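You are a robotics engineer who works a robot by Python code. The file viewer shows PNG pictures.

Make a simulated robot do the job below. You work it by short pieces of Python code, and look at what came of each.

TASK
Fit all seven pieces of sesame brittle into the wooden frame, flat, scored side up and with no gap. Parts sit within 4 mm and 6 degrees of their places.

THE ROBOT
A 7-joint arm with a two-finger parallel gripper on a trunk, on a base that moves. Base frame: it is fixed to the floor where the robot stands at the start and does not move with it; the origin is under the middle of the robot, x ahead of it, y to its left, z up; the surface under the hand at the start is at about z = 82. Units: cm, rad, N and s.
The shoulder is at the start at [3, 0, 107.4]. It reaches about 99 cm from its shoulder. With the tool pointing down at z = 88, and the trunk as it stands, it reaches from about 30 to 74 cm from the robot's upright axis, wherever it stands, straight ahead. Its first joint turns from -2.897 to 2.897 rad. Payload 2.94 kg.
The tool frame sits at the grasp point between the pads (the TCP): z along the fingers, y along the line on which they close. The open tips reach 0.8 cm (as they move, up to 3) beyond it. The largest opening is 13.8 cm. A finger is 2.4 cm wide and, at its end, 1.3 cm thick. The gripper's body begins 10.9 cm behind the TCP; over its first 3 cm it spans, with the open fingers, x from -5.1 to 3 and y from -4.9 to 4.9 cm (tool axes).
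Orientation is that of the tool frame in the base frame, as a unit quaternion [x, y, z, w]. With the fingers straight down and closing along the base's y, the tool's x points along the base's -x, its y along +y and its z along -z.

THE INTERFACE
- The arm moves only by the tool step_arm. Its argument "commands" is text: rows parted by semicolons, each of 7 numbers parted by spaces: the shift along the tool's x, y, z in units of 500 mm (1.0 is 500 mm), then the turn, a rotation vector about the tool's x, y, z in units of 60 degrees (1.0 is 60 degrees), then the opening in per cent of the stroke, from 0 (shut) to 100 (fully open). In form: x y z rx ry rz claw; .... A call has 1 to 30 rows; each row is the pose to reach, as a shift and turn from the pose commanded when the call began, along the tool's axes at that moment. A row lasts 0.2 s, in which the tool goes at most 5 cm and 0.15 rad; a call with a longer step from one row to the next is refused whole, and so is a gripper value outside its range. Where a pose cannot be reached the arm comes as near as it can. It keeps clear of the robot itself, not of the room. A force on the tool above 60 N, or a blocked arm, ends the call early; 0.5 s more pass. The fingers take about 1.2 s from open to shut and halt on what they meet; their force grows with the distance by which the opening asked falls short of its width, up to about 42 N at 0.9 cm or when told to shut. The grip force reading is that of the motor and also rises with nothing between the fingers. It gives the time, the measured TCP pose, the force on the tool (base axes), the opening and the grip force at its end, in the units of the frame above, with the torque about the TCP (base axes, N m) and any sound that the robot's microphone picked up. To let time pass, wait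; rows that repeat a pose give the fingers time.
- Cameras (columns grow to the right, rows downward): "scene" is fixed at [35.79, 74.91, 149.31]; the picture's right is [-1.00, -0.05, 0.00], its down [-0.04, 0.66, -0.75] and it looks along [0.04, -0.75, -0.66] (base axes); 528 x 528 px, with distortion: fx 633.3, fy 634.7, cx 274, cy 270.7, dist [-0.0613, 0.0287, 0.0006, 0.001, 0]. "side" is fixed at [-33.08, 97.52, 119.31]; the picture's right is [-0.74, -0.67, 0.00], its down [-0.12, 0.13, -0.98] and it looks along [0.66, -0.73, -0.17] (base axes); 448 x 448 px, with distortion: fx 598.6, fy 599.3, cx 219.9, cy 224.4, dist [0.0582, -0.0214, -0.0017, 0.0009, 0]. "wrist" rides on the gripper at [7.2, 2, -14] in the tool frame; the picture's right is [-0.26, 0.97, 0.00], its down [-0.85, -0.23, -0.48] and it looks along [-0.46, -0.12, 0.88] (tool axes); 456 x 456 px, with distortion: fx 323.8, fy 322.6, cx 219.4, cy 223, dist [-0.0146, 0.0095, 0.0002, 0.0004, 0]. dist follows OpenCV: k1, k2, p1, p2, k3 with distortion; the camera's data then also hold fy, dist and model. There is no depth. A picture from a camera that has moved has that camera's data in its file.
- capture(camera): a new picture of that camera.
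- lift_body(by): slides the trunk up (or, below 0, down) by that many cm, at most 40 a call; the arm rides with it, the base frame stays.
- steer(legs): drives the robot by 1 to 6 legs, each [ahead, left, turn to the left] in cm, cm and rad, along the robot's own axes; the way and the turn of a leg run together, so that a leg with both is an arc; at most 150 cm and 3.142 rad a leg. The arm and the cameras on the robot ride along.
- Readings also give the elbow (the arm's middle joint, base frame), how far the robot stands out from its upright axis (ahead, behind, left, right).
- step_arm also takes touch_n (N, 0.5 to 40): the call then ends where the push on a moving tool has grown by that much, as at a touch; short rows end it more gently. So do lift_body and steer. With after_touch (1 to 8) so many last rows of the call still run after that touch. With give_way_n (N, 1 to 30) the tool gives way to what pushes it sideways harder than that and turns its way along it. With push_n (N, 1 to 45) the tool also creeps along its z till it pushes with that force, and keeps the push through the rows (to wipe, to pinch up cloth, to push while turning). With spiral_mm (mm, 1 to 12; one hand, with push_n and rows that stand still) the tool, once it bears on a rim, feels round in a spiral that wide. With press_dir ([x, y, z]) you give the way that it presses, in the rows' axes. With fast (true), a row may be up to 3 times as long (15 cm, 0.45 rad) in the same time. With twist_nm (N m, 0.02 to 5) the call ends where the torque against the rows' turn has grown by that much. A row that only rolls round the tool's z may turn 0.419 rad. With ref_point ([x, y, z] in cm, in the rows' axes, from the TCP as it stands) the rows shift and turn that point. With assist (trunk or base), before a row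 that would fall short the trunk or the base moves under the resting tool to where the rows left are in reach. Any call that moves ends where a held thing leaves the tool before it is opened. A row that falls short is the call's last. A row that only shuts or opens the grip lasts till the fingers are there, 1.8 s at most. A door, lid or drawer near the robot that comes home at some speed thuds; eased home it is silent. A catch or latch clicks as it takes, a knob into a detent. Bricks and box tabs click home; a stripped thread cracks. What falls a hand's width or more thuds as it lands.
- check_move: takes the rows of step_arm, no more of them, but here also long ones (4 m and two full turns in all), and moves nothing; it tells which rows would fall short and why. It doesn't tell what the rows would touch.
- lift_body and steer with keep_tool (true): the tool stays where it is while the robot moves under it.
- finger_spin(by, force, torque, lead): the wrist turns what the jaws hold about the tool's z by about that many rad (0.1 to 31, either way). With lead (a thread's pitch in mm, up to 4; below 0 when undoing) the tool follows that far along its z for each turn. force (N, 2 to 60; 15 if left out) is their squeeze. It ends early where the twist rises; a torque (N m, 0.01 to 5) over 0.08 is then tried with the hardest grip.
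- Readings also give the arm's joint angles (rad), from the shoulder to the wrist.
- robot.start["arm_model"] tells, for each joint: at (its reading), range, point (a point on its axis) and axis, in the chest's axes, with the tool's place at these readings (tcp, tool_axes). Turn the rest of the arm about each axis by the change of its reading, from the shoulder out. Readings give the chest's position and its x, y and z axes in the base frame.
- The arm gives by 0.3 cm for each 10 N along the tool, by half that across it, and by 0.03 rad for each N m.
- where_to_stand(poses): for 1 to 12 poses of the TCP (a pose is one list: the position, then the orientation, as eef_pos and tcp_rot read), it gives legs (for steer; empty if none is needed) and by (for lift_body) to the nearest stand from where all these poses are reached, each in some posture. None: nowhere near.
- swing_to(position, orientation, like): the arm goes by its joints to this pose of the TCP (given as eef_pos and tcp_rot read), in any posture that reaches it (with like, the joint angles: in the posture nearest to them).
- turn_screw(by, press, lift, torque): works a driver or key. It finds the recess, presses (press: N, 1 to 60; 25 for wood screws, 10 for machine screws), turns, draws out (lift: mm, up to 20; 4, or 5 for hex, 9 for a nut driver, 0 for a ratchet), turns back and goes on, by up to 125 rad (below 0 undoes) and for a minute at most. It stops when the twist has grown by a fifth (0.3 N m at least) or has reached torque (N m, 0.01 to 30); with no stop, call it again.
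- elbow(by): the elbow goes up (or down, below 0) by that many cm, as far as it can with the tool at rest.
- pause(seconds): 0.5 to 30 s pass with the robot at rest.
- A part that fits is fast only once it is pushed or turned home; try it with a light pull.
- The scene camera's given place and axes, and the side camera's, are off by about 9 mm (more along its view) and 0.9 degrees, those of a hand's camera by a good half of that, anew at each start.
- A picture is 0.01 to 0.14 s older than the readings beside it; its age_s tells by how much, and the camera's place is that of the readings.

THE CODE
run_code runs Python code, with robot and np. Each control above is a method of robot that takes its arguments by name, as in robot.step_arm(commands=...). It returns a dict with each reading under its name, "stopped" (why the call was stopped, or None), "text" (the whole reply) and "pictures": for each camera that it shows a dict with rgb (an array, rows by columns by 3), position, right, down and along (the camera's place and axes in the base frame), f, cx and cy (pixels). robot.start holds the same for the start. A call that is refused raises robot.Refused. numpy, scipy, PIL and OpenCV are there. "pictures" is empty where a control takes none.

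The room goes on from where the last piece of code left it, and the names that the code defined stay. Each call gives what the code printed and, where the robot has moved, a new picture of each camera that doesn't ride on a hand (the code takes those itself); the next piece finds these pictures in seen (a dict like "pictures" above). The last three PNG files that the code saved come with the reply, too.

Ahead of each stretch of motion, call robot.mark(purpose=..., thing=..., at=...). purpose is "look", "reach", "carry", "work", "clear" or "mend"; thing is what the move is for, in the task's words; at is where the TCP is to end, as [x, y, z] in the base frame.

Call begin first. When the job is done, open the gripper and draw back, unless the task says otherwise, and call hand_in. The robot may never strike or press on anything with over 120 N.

Request:
begin()

```text
The code runs in /workdir/runs/start0.
time: 0.0
eef_pos: [40.61, 15.03, 109.77]
tcp_rot: [0.0, 1.0, 0.0, 0.0]
wrist_force: [-0.5, -0.4, -1.5]
torque: [-0.02, 0.02, 0.04]
grip_width: 13.81
grasp_force: 0.1
joint angles: [-0.12, 0.07, 0.274, 1.778, -0.019, 1.297, 0.4]
elbow: [8.72, 1.7, 143.16]
trunk travel left (down, up): [-29.4, 15.9]
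robot x, y, heading: [0.32, -0.47, -0.005]
stands out: [45.7, 28.3, 28.3, 28.3]
chest position: [0.01, 0.01, 107.42]
chest axes: [[1.0, 0.0, 0.0], [0.0, 1.0, 0.0], [0.0, 0.0, 1.0]]
at 0 s; pictures: scene, side
```

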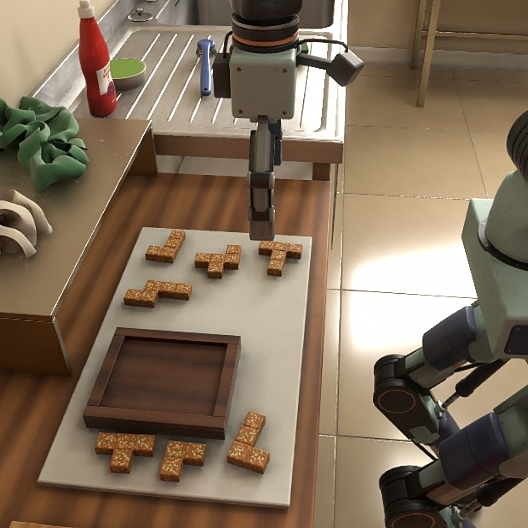

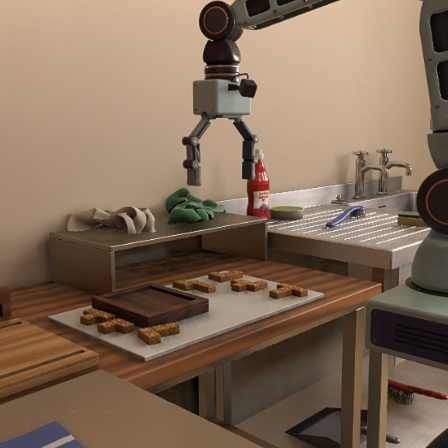

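```python
import cv2, json
from PIL import Image
print(robot.start.keys())
print(robot.start['arm_model'])
P={}
for c in ['scene','side','wrist']:
    r=robot.capture(camera=c)
    p=r['pictures'][c]; P[c]=p
    print(c,{k:v for k,v in p.items() if k!='rgb'})
def save(img,name,scale=1,box=None):
    a=img
    if box is not None:
        a=a[box[1]:box[3],box[0]:box[2]]
    a=cv2.resize(np.ascontiguousarray(a),None,fx=scale,fy=scale,interpolation=cv2.INTER_CUBIC)
    Image.fromarray(a).save(name)
save(P['scene']['rgb'],'a.png',4,(30,215,320,515))
save(P['wrist']['rgb'],'b.png',2.5)
save(P['side']['rgb'],'c.png',4,(40,250,340,380))
```

```text
dict_keys(['stopped', 'text', 'time', 'eef_pos', 'tcp_rot', 'wrist_force', 'torque', 'grip_width', 'grasp_force', 'joint angles', 'elbow', 'trunk travel left (down, up)', 'robot x, y, heading', 'stands out', 'chest position', 'chest axes', 'pictures', 'arm_model'])
{'at': [-0.12043, 0.06964, 0.27384, 1.77762, -0.01955, 1.29695, 0.39881], 'range': [[-2.86234, 2.86234], [-1.46608, 2.05949], [-2.56563, 2.56563], [0.03491, 2.56563], [-2.86234, 2.86234], [-2.00713, 2.00713], [-3.00197, 3.00197]], 'point': [[3.0, 0.0, -14.0], [3.0, 0.0, 0.0], [3.75, 0.09, 10.77], [8.64, 1.61, 35.68], [19.45, 6.1, 35.95], [40.57, 15.0, 29.51], [40.57, 15.0, 22.51]], 'axis': [[0.0, 0.0, -1.0], [-0.1202, 0.9927, 0.0], [0.0691, 0.0084, 0.9976], [-0.3835, 0.9234, 0.0188], [0.8871, 0.3739, -0.2705], [-0.3884, 0.9215, 0.0], [-0.0001, 0.0, -1.0]], 'slides': [False, False, False, False, False, False, False], 'tcp': [40.57, 15.0, 2.31], 'tool_axes': [[-1.0, -0.0001, 0.0001], [-0.0001, 1.0, 0.0], [-0.0001, 0.0, -1.0]]}
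scene {'position': array([ 35.79,  74.91, 149.31]), 'right': array([-0.9985, -0.0543,  0.    ]), 'down': array([-0.036 ,  0.6616, -0.749 ]), 'along': array([ 0.0407, -0.7479, -0.6625]), 'f': 633.3, 'cx': 274.0, 'cy': 270.7, 'fy': 634.7, 'dist': array([-0.0613,  0.0287,  0.0006,  0.001 ,  0.    ]), 'model': 'radial', 'age_s': 0.033}
side {'position': array([-33.08,  97.52, 119.31]), 'right': array([-0.7401, -0.6725,  0.    ]), 'down': array([-0.1169,  0.1287, -0.9848]), 'along': array([ 0.6622, -0.7288, -0.1738]), 'f': 598.6, 'cx': 219.9, 'cy': 224.4, 'fy': 599.3, 'dist': array([ 0.0582, -0.0214, -0.0017,  0.0009,  0.    ]), 'model': 'radial', 'age_s': 0.033}
wrist {'position': array([ 33.21,  17.  , 123.52]), 'right': array([2.622e-01, 9.650e-01, 9.000e-04]), 'down': array([ 0.8483, -0.231 ,  0.4765]), 'along': array([ 0.4599, -0.1242, -0.8792]), 'f': 323.8, 'cx': 219.4, 'cy': 223.0, 'fy': 322.6, 'dist': array([-0.0146,  0.0095,  0.0002,  0.0004,  0.    ]), 'model': 'radial', 'age_s': 0.031}
at 0 s; pictures: a.png, b.png, c.png
```

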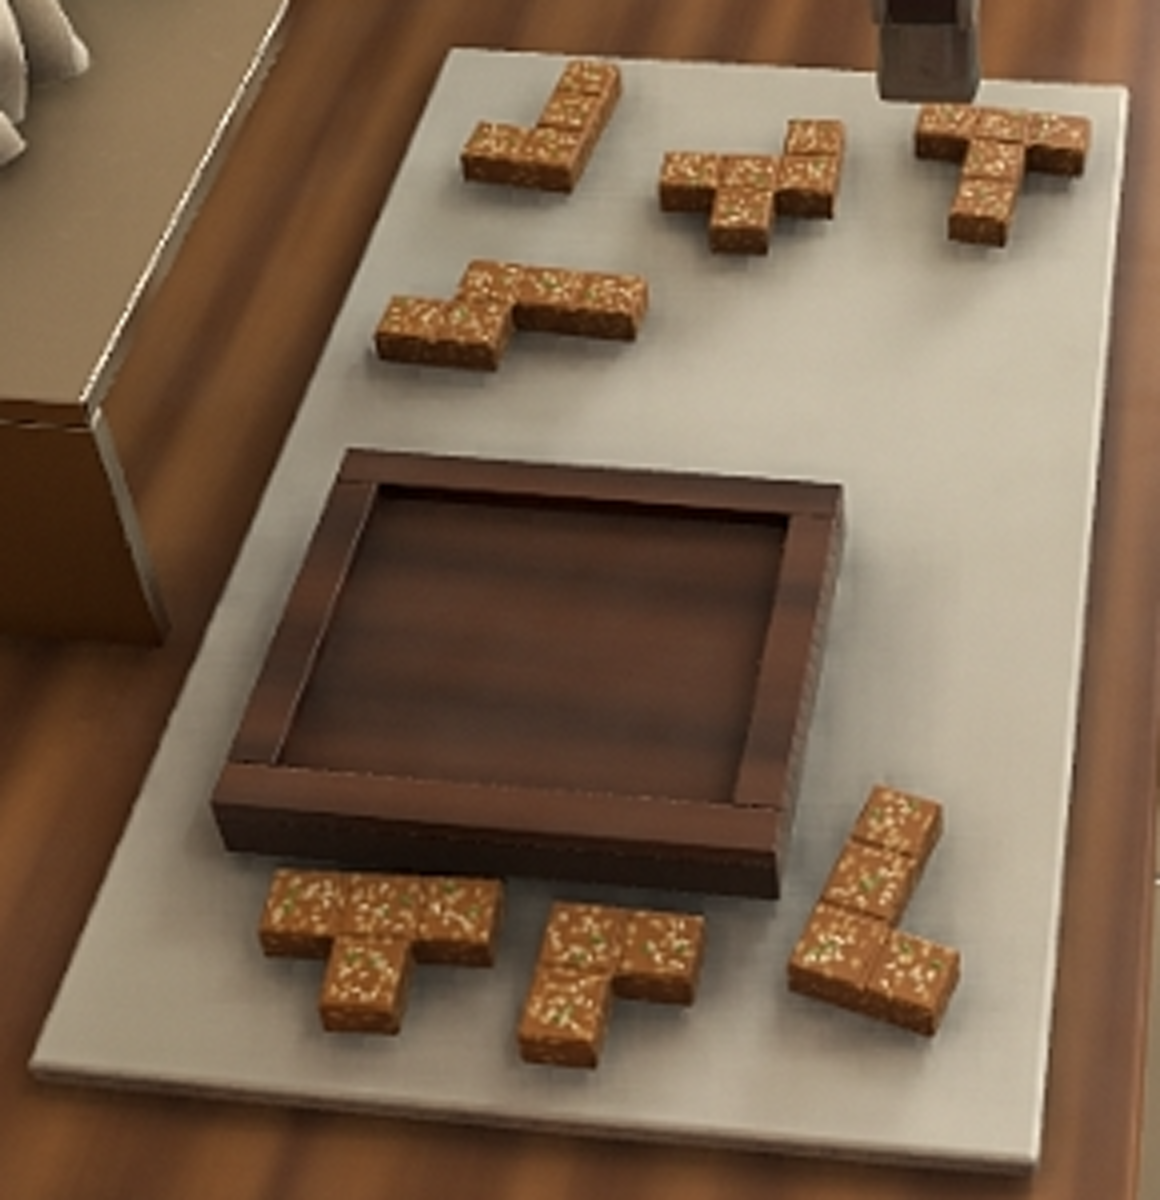

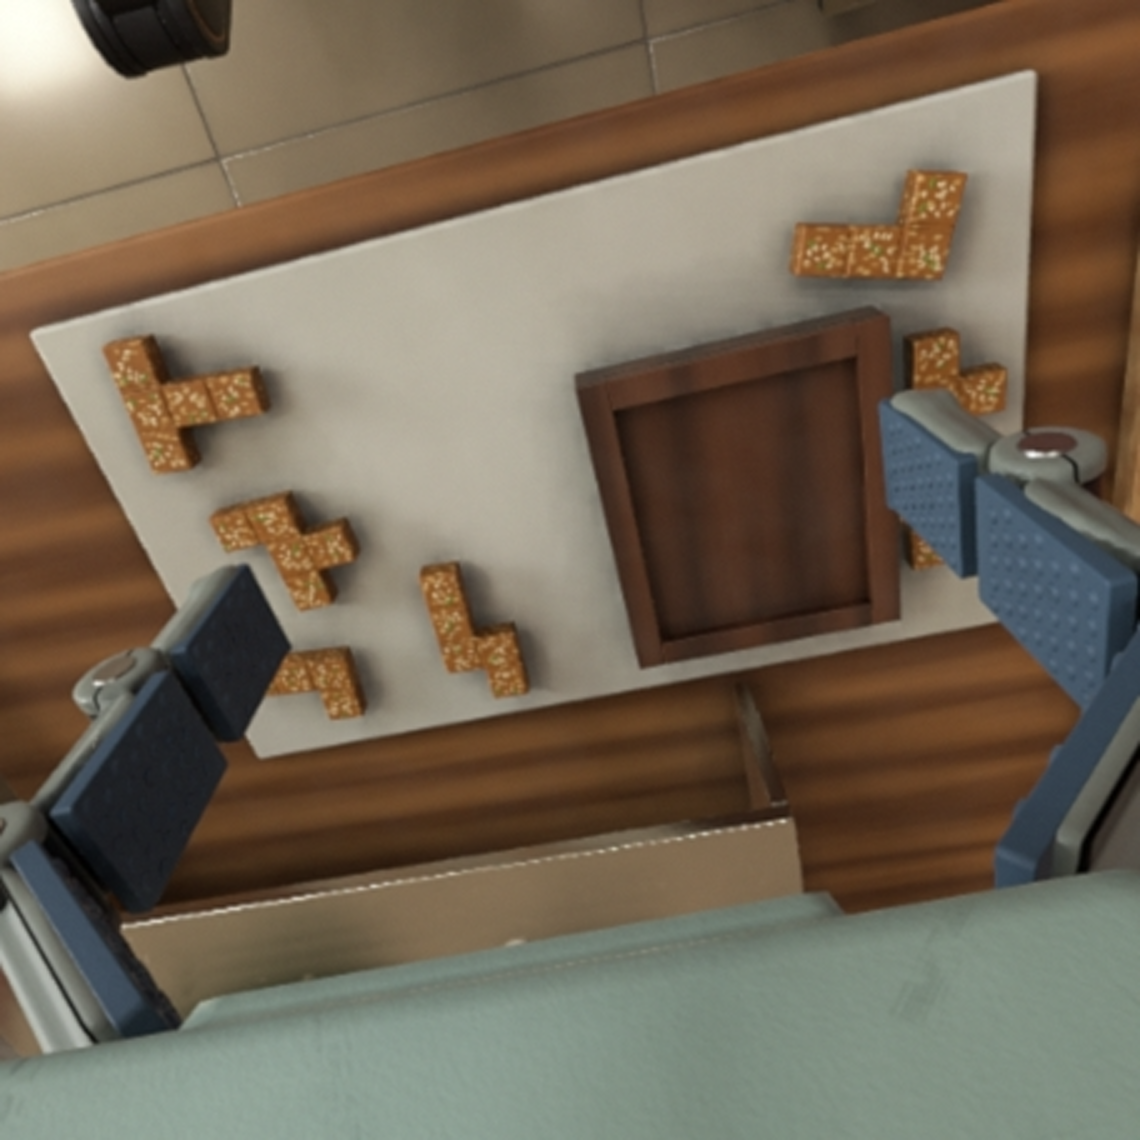

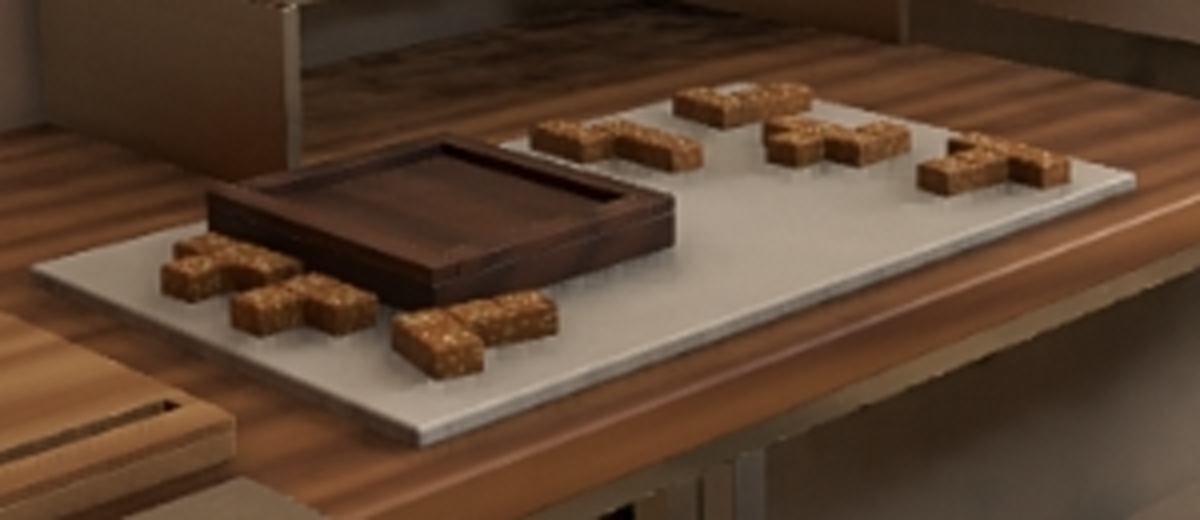

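```python
from scipy.spatial.transform import Rotation as Rot
from scipy.optimize import least_squares
def camR(p): 
    R=np.array([p['right'],p['down'],p['along']],float)
    u,s,vt=np.linalg.svd(R); return u@vt
def proj(p,X):
    X=np.asarray(X,float); R=camR(p)
    c=(X-np.asarray(p['position']))@R.T
    x=c[...,0]/c[...,2]; y=c[...,1]/c[...,2]
    k1,k2,p1,p2,k3=p['dist']; r2=x*x+y*y
    d=1+k1*r2+k2*r2**2+k3*r2**3
    xd=x*d+2*p1*x*y+p2*(r2+2*x*x); yd=y*d+p1*(r2+2*y*y)+2*p2*x*y
    return np.stack([p['f']*xd+p['cx'],p['fy']*yd+p['cy']],-1)
def ray(p,uv):
    uv=np.asarray(uv,float).reshape(-1,1,2)
    K=np.array([[p['f'],0,p['cx']],[0,p['fy'],p['cy']],[0,0,1]])
    n=cv2.undistortPoints(uv,K,np.array(p['dist'],float)).reshape(-1,2)
    d=np.c_[n,np.ones(len(n))]@camR(p)
    return d
def onz(p,uv,z):
    d=ray(p,uv); o=np.asarray(p['position'],float)
    t=(z-o[2])/d[:,2]
    return o+d*t[:,None]
def tri(ps,uvs):
    A=np.zeros((3,3));b=np.zeros(3)
    for p,uv in zip(ps,uvs):
        d=ray(p,uv)[0]; d/=np.linalg.norm(d); M=np.eye(3)-np.outer(d,d); A+=M; b+=M@p['position']
    X=np.linalg.solve(A,b)
    return X,[np.round(proj(p,X)-uv,1) for p,uv in zip(ps,uvs)]
def ortho(p,z,x0,x1,y0,y1,s=20):
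    # picture: up = +x, left = +y
    xs=x1-(np.arange(int((x1-x0)*s))+.5)/s; ys=y1-(np.arange(int((y1-y0)*s))+.5)/s
    X,Y=np.meshgrid(xs,ys,indexing='ij')
    uv=proj(p,np.stack([X,Y,np.full_like(X,z)],-1)).astype(np.float32)
    return cv2.remap(p['rgb'],uv[...,0],uv[...,1],cv2.INTER_CUBIC)
S=lambda u,v:np.array([30+(u+.5)/4-.5,215+(v+.5)/4-.5])
W=lambda u,v:np.array([(u+.5)/2.5-.5,(v+.5)/2.5-.5])
D=lambda u,v:np.array([40+(u+.5)/4-.5,250+(v+.5)/4-.5])
ps=[P['scene'],P['wrist'],P['side']]
for n,o in dict(board_nl=[S(1036,1160),W(1035,71),D(419,430)],board_nr=[S(1128,88),W(31,332),D(1136,174)],
  fr_nl=[S(777,852),W(890,318),D(433,270)],fr_nr=[S(843,485),W(577,389),D(675,194)],fr_fr=[S(347,449),W(641,667),D(445,133)],fr_fl=[S(211,801),W(900,619),D(207,186)]).items():
    print(n,tri(ps,o))
a=ortho(P['scene'],83.5,28,64,-20,40); b=ortho(P['wrist'],83.5,28,64,-20,40)
save(a,'a.png');save(b,'b.png')
```

```text
board_nl (array([36.55081926, 38.59186078, 81.75822009]), [array([-3.9, -1.4]), array([ 2. , -3.9]), array([0.8, 0.9])])
board_nr (array([ 34.67459008, -10.58010009,  81.98478523]), [array([-4. , -1.5]), array([-0.9, -5.6]), array([0.3, 0.1])])
fr_nl (array([44.83505652, 30.56726631, 84.57951102]), [array([-4.5, -1.2]), array([ 0.9, -4.2]), array([0.9, 0.2])])
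fr_nr (array([44.23508364, 15.5425706 , 84.7746749 ]), [array([-4. , -1.7]), array([ 0.8, -4.2]), array([0.8, 0.2])])
fr_fr (array([61.68941829, 14.95343382, 84.6091252 ]), [array([-2.8, -0.2]), array([ 0.5, -2.2]), array([ 1.2, -0.5])])
fr_fl (array([62.30323183, 29.91917032, 84.73777725]), [array([-2.9, -0.9]), array([ 1. , -1.7]), array([1.2, 0.2])])
at 0 s; pictures: a.png, b.png
```

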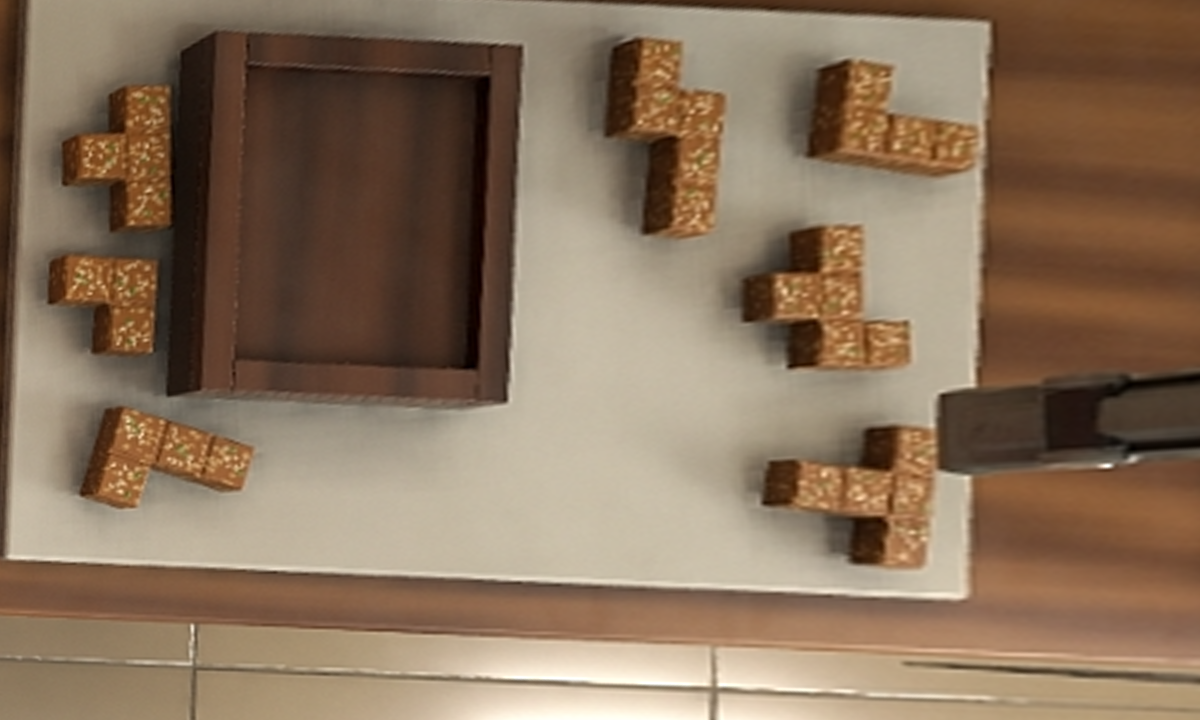

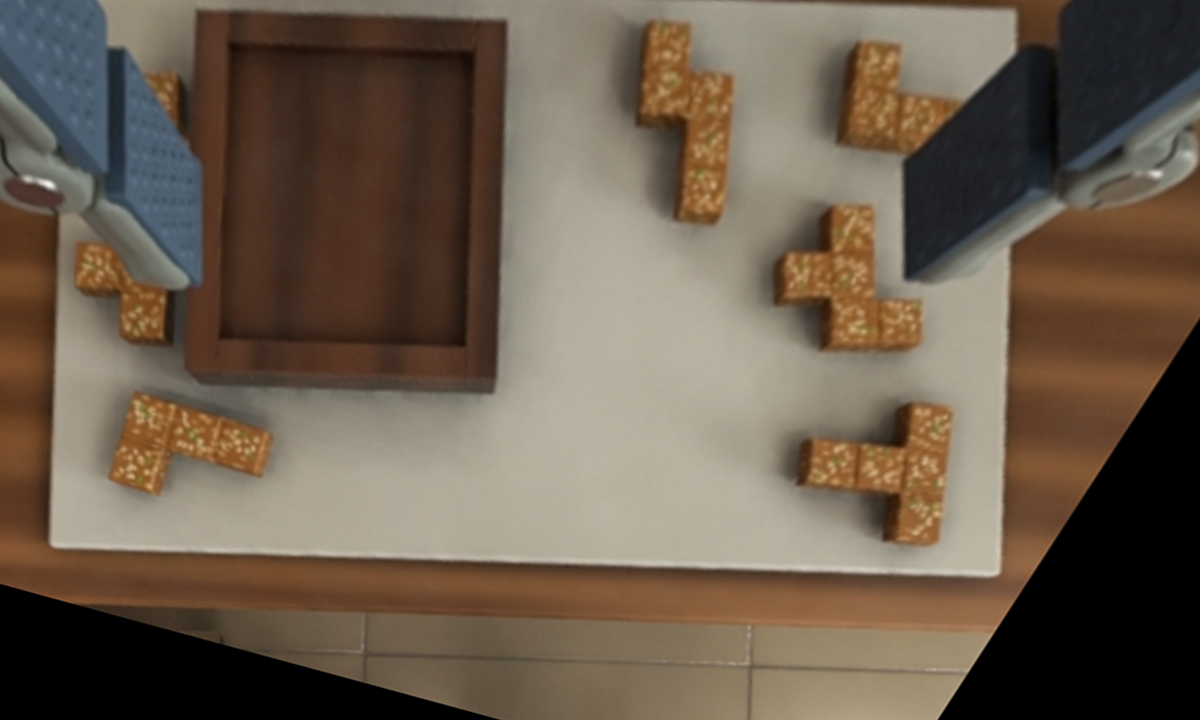

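```python
# cells as (i along +x, j along +y)
raw=dict(T4=[(0,1),(1,1),(2,1),(1,0)],V3=[(0,0),(0,1),(1,1)],La=[(0,0),(0,1),(0,2),(1,0)],N5=[(0,0),(1,0),(1,1),(2,1),(3,1)],
 Lb=[(0,0),(1,0),(1,1),(1,2)],F5=[(0,1),(1,0),(1,1),(2,1),(2,2)],T5=[(0,2),(1,0),(1,1),(1,2),(2,2)])
shape={k:[(-r,-c) for r,c in v] for k,v in raw.items()}
def rotc(c,k):
    i,j=c
    for _ in range(k%4): i,j=-j,i
    return (i,j)
NX,NY=6,5
pl={}
for n,cs in shape.items():
    L=[]
    for k in range(4):
        r=[rotc(c,k) for c in cs]
        for a in range(-6,12):
            for b in range(-6,12):
                q=[(i+a,j+b) for i,j in r]
                if all(0<=i<NX and 0<=j<NY for i,j in q): L.append((k,a,b,frozenset(q)))
    pl[n]=L
sols=[]
allc=[(i,j) for i in range(NX) for j in range(NY)]
def rec(used,cur):
    fr=[c for c in allc if c not in used]
    if not fr: sols.append(dict(cur)); return
    c=fr[0]
    for n in shape:
        if n in cur: continue
        for p in pl[n]:
            if c in p[3] and not (p[3]&used):
                cur[n]=p; rec(used|p[3],cur); del cur[n]
rec(frozenset(),{})
print(len(sols))
def show(s):
    g={c:n for n,p in s.items() for c in p[3]}
    for i in range(NX-1,-1,-1): print(' '.join(g[(i,j)] for j in range(NY-1,-1,-1)))
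    print({n:p[0] for n,p in s.items()})
for s in sols: show(s); print()
save(P['scene']['rgb'],'a.png',7,(115,220,315,315))
save(P['scene']['rgb'],'b.png',7,(80,395,280,490))
save(P['side']['rgb'],'c.png',8,(70,275,220,350))
```

```text
2
N5 La La La T5
N5 La T5 T5 T5
N5 N5 F5 F5 T5
T4 N5 Lb F5 F5
T4 T4 Lb F5 V3
T4 Lb Lb V3 V3
{'V3': 3, 'Lb': 1, 'T4': 2, 'F5': 2, 'N5': 2, 'T5': 0, 'La': 0}

V3 V3 Lb Lb T4
V3 F5 Lb T4 T4
F5 F5 Lb N5 T4
T5 F5 F5 N5 N5
T5 T5 T5 La N5
T5 La La La N5
{'N5': 0, 'La': 2, 'T5': 2, 'F5': 0, 'T4': 0, 'Lb': 3, 'V3': 1}
at 0 s; pictures: a.png, b.png, c.png
```

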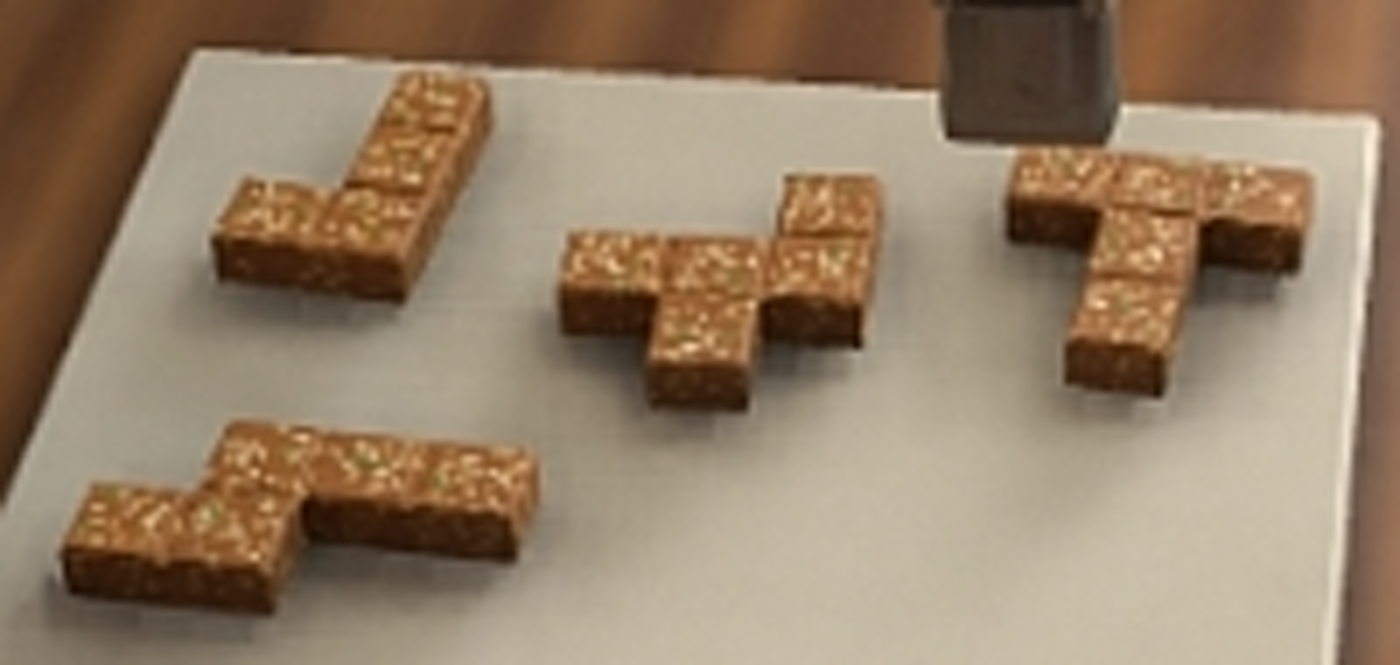

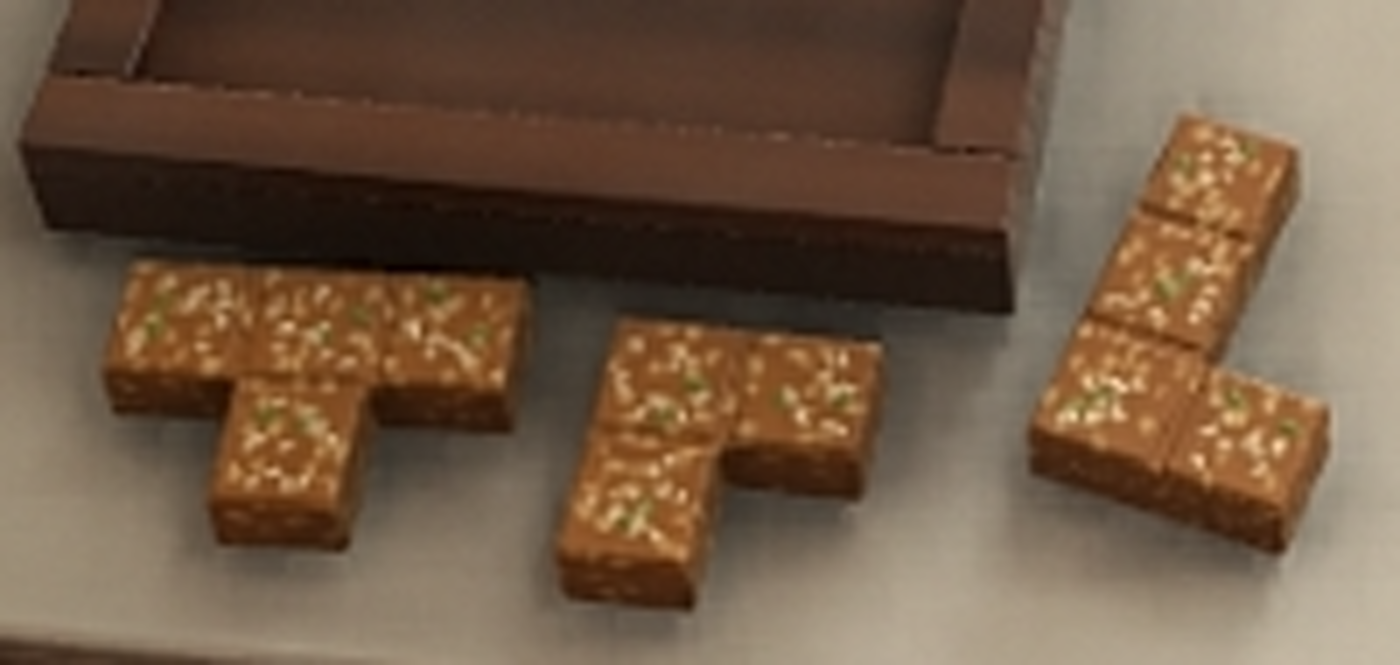

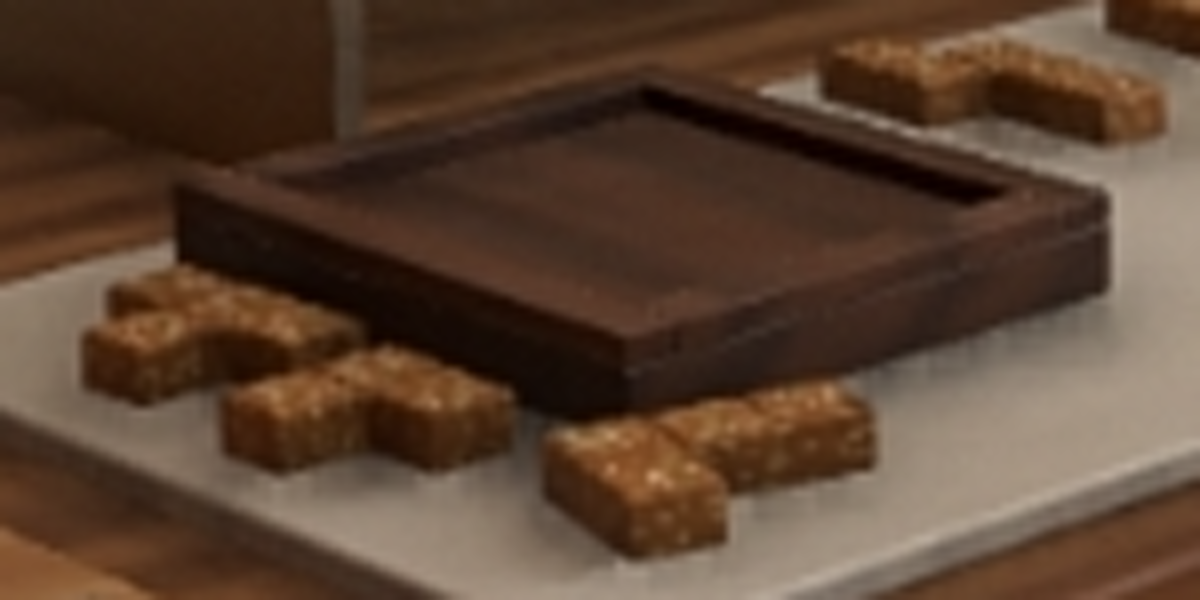

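```python
from scipy.ndimage import map_coordinates
names=list(shape)
def outline(cs):
    cs=set(cs); E={}
    for i,j in cs:
        a,b=2*i,2*j
        if (i,j-1) not in cs: E[(a-1,b-1)]=(a+1,b-1)
        if (i+1,j) not in cs: E[(a+1,b-1)]=(a+1,b+1)
        if (i,j+1) not in cs: E[(a+1,b+1)]=(a-1,b+1)
        if (i-1,j) not in cs: E[(a-1,b+1)]=(a-1,b-1)
    s=min(E); L=[s]
    while E[L[-1]]!=s: L.append(E[L[-1]])
    L=np.array(L)/2; V=[];N=[]
    for k in range(len(L)):
        d0=L[k]-L[k-1]; d1=L[(k+1)%len(L)]-L[k]
        if abs(d0@d1)<.5:
            V.append(L[k]); N.append(np.array([d0[1],-d0[0]])+np.array([d1[1],-d1[0]]))
    return np.array(V),np.array(N)
OUT={n:outline(shape[n]) for n in names}
def R2(t): return np.array([[np.cos(t),-np.sin(t)],[np.sin(t),np.cos(t)]])
SQ=np.array([[-1,-1],[1,-1],[1,1],[-1,1]])*.5
M=dict(zb=82.0,h=1.5,c=2.36,g=0.03,fx=53.3,fy=22.75,ft=-0.035,fox=17.5,foy=15.0,fix=14.4,fiy=12.0,fh=2.7,fd=0.8,
       bx=50.0,by=13.5,bt=-0.035,bw=28.3,bl=49.0)
init=dict(T4=(58.9,34.9,-1),V3=(50.3,35.5,-2),La=(42.6,32.9,-15),N5=(61.2,6.7,-3.5),Lb=(60.2,-3.9,-6),F5=(52.0,-0.3,-1),T5=(42.6,-1.8,-4))
for n,v in init.items(): M[n+'x'],M[n+'y'],M[n+'t']=v[0],v[1],np.radians(v[2])
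for c in ['scene','side','wrist']:
    for k in range(6): M[c+str(k)]=0.
    M[c+'b']=0.;M[c+'bf']=0.
def adj(p,c,M):
    R=camR(p); q=dict(p)
    q['position']=np.asarray(p['position'])+np.array([M[c+str(k)] for k in range(3)])@R
    R=Rot.from_rotvec([M[c+str(k)] for k in range(3,6)]).as_matrix()@R
    q['right'],q['down'],q['along']=R
    return q
def ppoly(M,n,key=None):
    key=key or n
    V,N=OUT[n]; return (V*M['c']-N*M['g'])@R2(M[key+'t']).T+[M[key+'x'],M[key+'y']]
def fpoly(M,w,key='f'): return (SQ*[M['f'+w+'x'],M['f'+w+'y']])@R2(M[key+'t']).T+[M[key+'x'],M[key+'y']]
def bpoly(M): return (SQ*[M['bw'],M['bl']])@R2(M['bt']).T+[M['bx'],M['by']]
def at(poly,z): return np.c_[poly,np.full(len(poly),z)]
man=[('b',3,[S(1036,1160),W(1035,71),D(419,430)]),('b',0,[S(1128,88),W(31,332),D(1136,174)]),('b',1,[S(451,48),W(259,757),None]),('b',2,[S(31,1064),None,D(31,266)]),
 ('f',3,[S(777,852),W(890,318),D(433,270)]),('f',0,[S(843,485),W(577,389),D(675,194)]),('f',1,[S(347,449),W(641,667),D(445,133)]),('f',2,[S(211,801),W(900,619),D(207,190)]),
 ('fb',3,[S(779,899),W(874,306),D(435,310)]),('fb',0,[None,W(576,373),D(675,245)]),('fb',2,[S(226,849),None,None])]
cams=['scene','wrist','side']
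def priors(M):
    r=[]
    for c,s in (('scene',1),('side',1),('wrist',.55)):
        r+=[M[c+str(k)]/(.55*s) for k in range(3)]+[M[c+str(k)]/(.0095*s) for k in range(3,6)]+[M[c+'b']/.3,M[c+'bf']/.3]
    r+=[(M['g']-.04)/.05]
    return np.array(r)
def solve(M,keys,fun,**kw):
    def f(x):
        m=dict(M); m.update(zip(keys,x)); return fun(m)
    s=least_squares(f,[M[k] for k in keys],x_scale='jac',**kw)
    M.update(zip(keys,map(float,s.x)))
    try: sd=dict(zip(keys,np.sqrt(np.diag(np.linalg.pinv(s.jac.T@s.jac)))))
    except Exception: sd={}
    return s,sd
def fman(m):
    r=[]
    for t,k,o in man:
        X={'b':at(bpoly(m),m['zb']),'f':at(fpoly(m,'o'),m['zb']+m['fh']),'fb':at(fpoly(m,'o'),m['zb'])}[t][k]
        for c,uv in zip(cams,o):
            if uv is not None: r+=list((proj(adj(P[c],c,m),X)-uv)/.5)
    return np.r_[r,priors(m)]
ck=[c+str(k) for c in cams for k in range(6)]
s,sd=solve(M,ck+['zb','fx','fy','ft','fox','foy','fh','bx','by','bt','bw','bl'],fman)
print(np.round(s.fun,1))
for k in sd: print(k,round(M[k],4),round(sd[k],4))
def overlay(p,polys,name,scale=4,box=None):
    box=box or (0,0,p['rgb'].shape[1],p['rgb'].shape[0])
    a=cv2.resize(np.ascontiguousarray(p['rgb'][box[1]:box[3],box[0]:box[2]]),None,fx=scale,fy=scale,interpolation=cv2.INTER_CUBIC)
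    for X in polys:
        X=np.concatenate([np.linspace(X[k-1],X[k],6) for k in range(len(X))])
        uv=(proj(p,X)-box[:2]+.5)*scale-.5
        if np.abs(uv).max()<2e4: cv2.polylines(a,[np.round(uv*16).astype(np.int32)],True,(0,255,255),1,cv2.LINE_AA,4)
    Image.fromarray(a).save(name)
def allpolys(M): return [at(ppoly(M,n),M['zb']+M['h']) for n in names]+[at(fpoly(M,w),M['zb']+M['fh']) for w in 'oi']+[at(bpoly(M),M['zb'])]
overlay(adj(P['scene'],'scene',M),allpolys(M),'a.png',4,(30,215,320,515))
overlay(adj(P['wrist'],'wrist',M),allpolys(M),'b.png',3,(0,0,456,320))
```

```text
[ 1.2 -0.4  2.6  0.4  0.3 -2.8 -0.2 -0.4  0.2 -0.2 -0.6 -1.9  0.6 -0.6
  0.7  1.1  0.9 -1.1 -0.2 -2.1 -1.6 -0.  -0.8 -0.9 -0.1 -0.8 -0.5  0.2
  0.6 -0.9  0.1  1.1  0.3 -0.4 -0.3  0.7  0.6 -1.1 -0.4  0.4 -0.2 -0.3
  0.  -0.  -0.5  1.1 -3.1  0.  -0.4  6.9  0.1  0.5  0.3  0.8  0.2  1.1
 -1.1  1.2  0.5 -1.2  0.5  0.8  0.   0.   0.1  0.9  0.2 -0.5  0.  -0.3
  0.   0.  -0.3  0.1 -1.3  0.1  0.  -0.   0.   0.  -0.2]
scene0 -0.6093 0.3381
scene1 0.6425 0.3266
scene2 0.2918 0.3468
scene3 -0.0114 0.0027
scene4 0.0045 0.0035
scene5 0.0074 0.0033
wrist0 -0.0943 0.2791
wrist1 0.0421 0.2674
wrist2 -0.3834 0.2611
wrist3 0.0003 0.0032
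wrist4 0.0 0.0037
wrist5 -0.0001 0.0034
side0 0.0807 0.3965
side1 0.4957 0.3729
side2 0.1012 0.4768
side3 -0.0045 0.0027
side4 0.0002 0.0036
side5 -0.0031 0.0025
zb 82.0613 0.367
fx 53.6993 0.3353
fy 22.564 0.3129
ft -0.0339 0.0039
fox 17.5624 0.1126
foy 15.1606 0.0956
fh 2.5684 0.0506
bx 50.7781 0.3377
by 13.2169 0.351
bt -0.0326 0.0037
bw 29.6064 0.1857
bl 49.6098 0.3041
at 0 s; pictures: a.png, b.png
```

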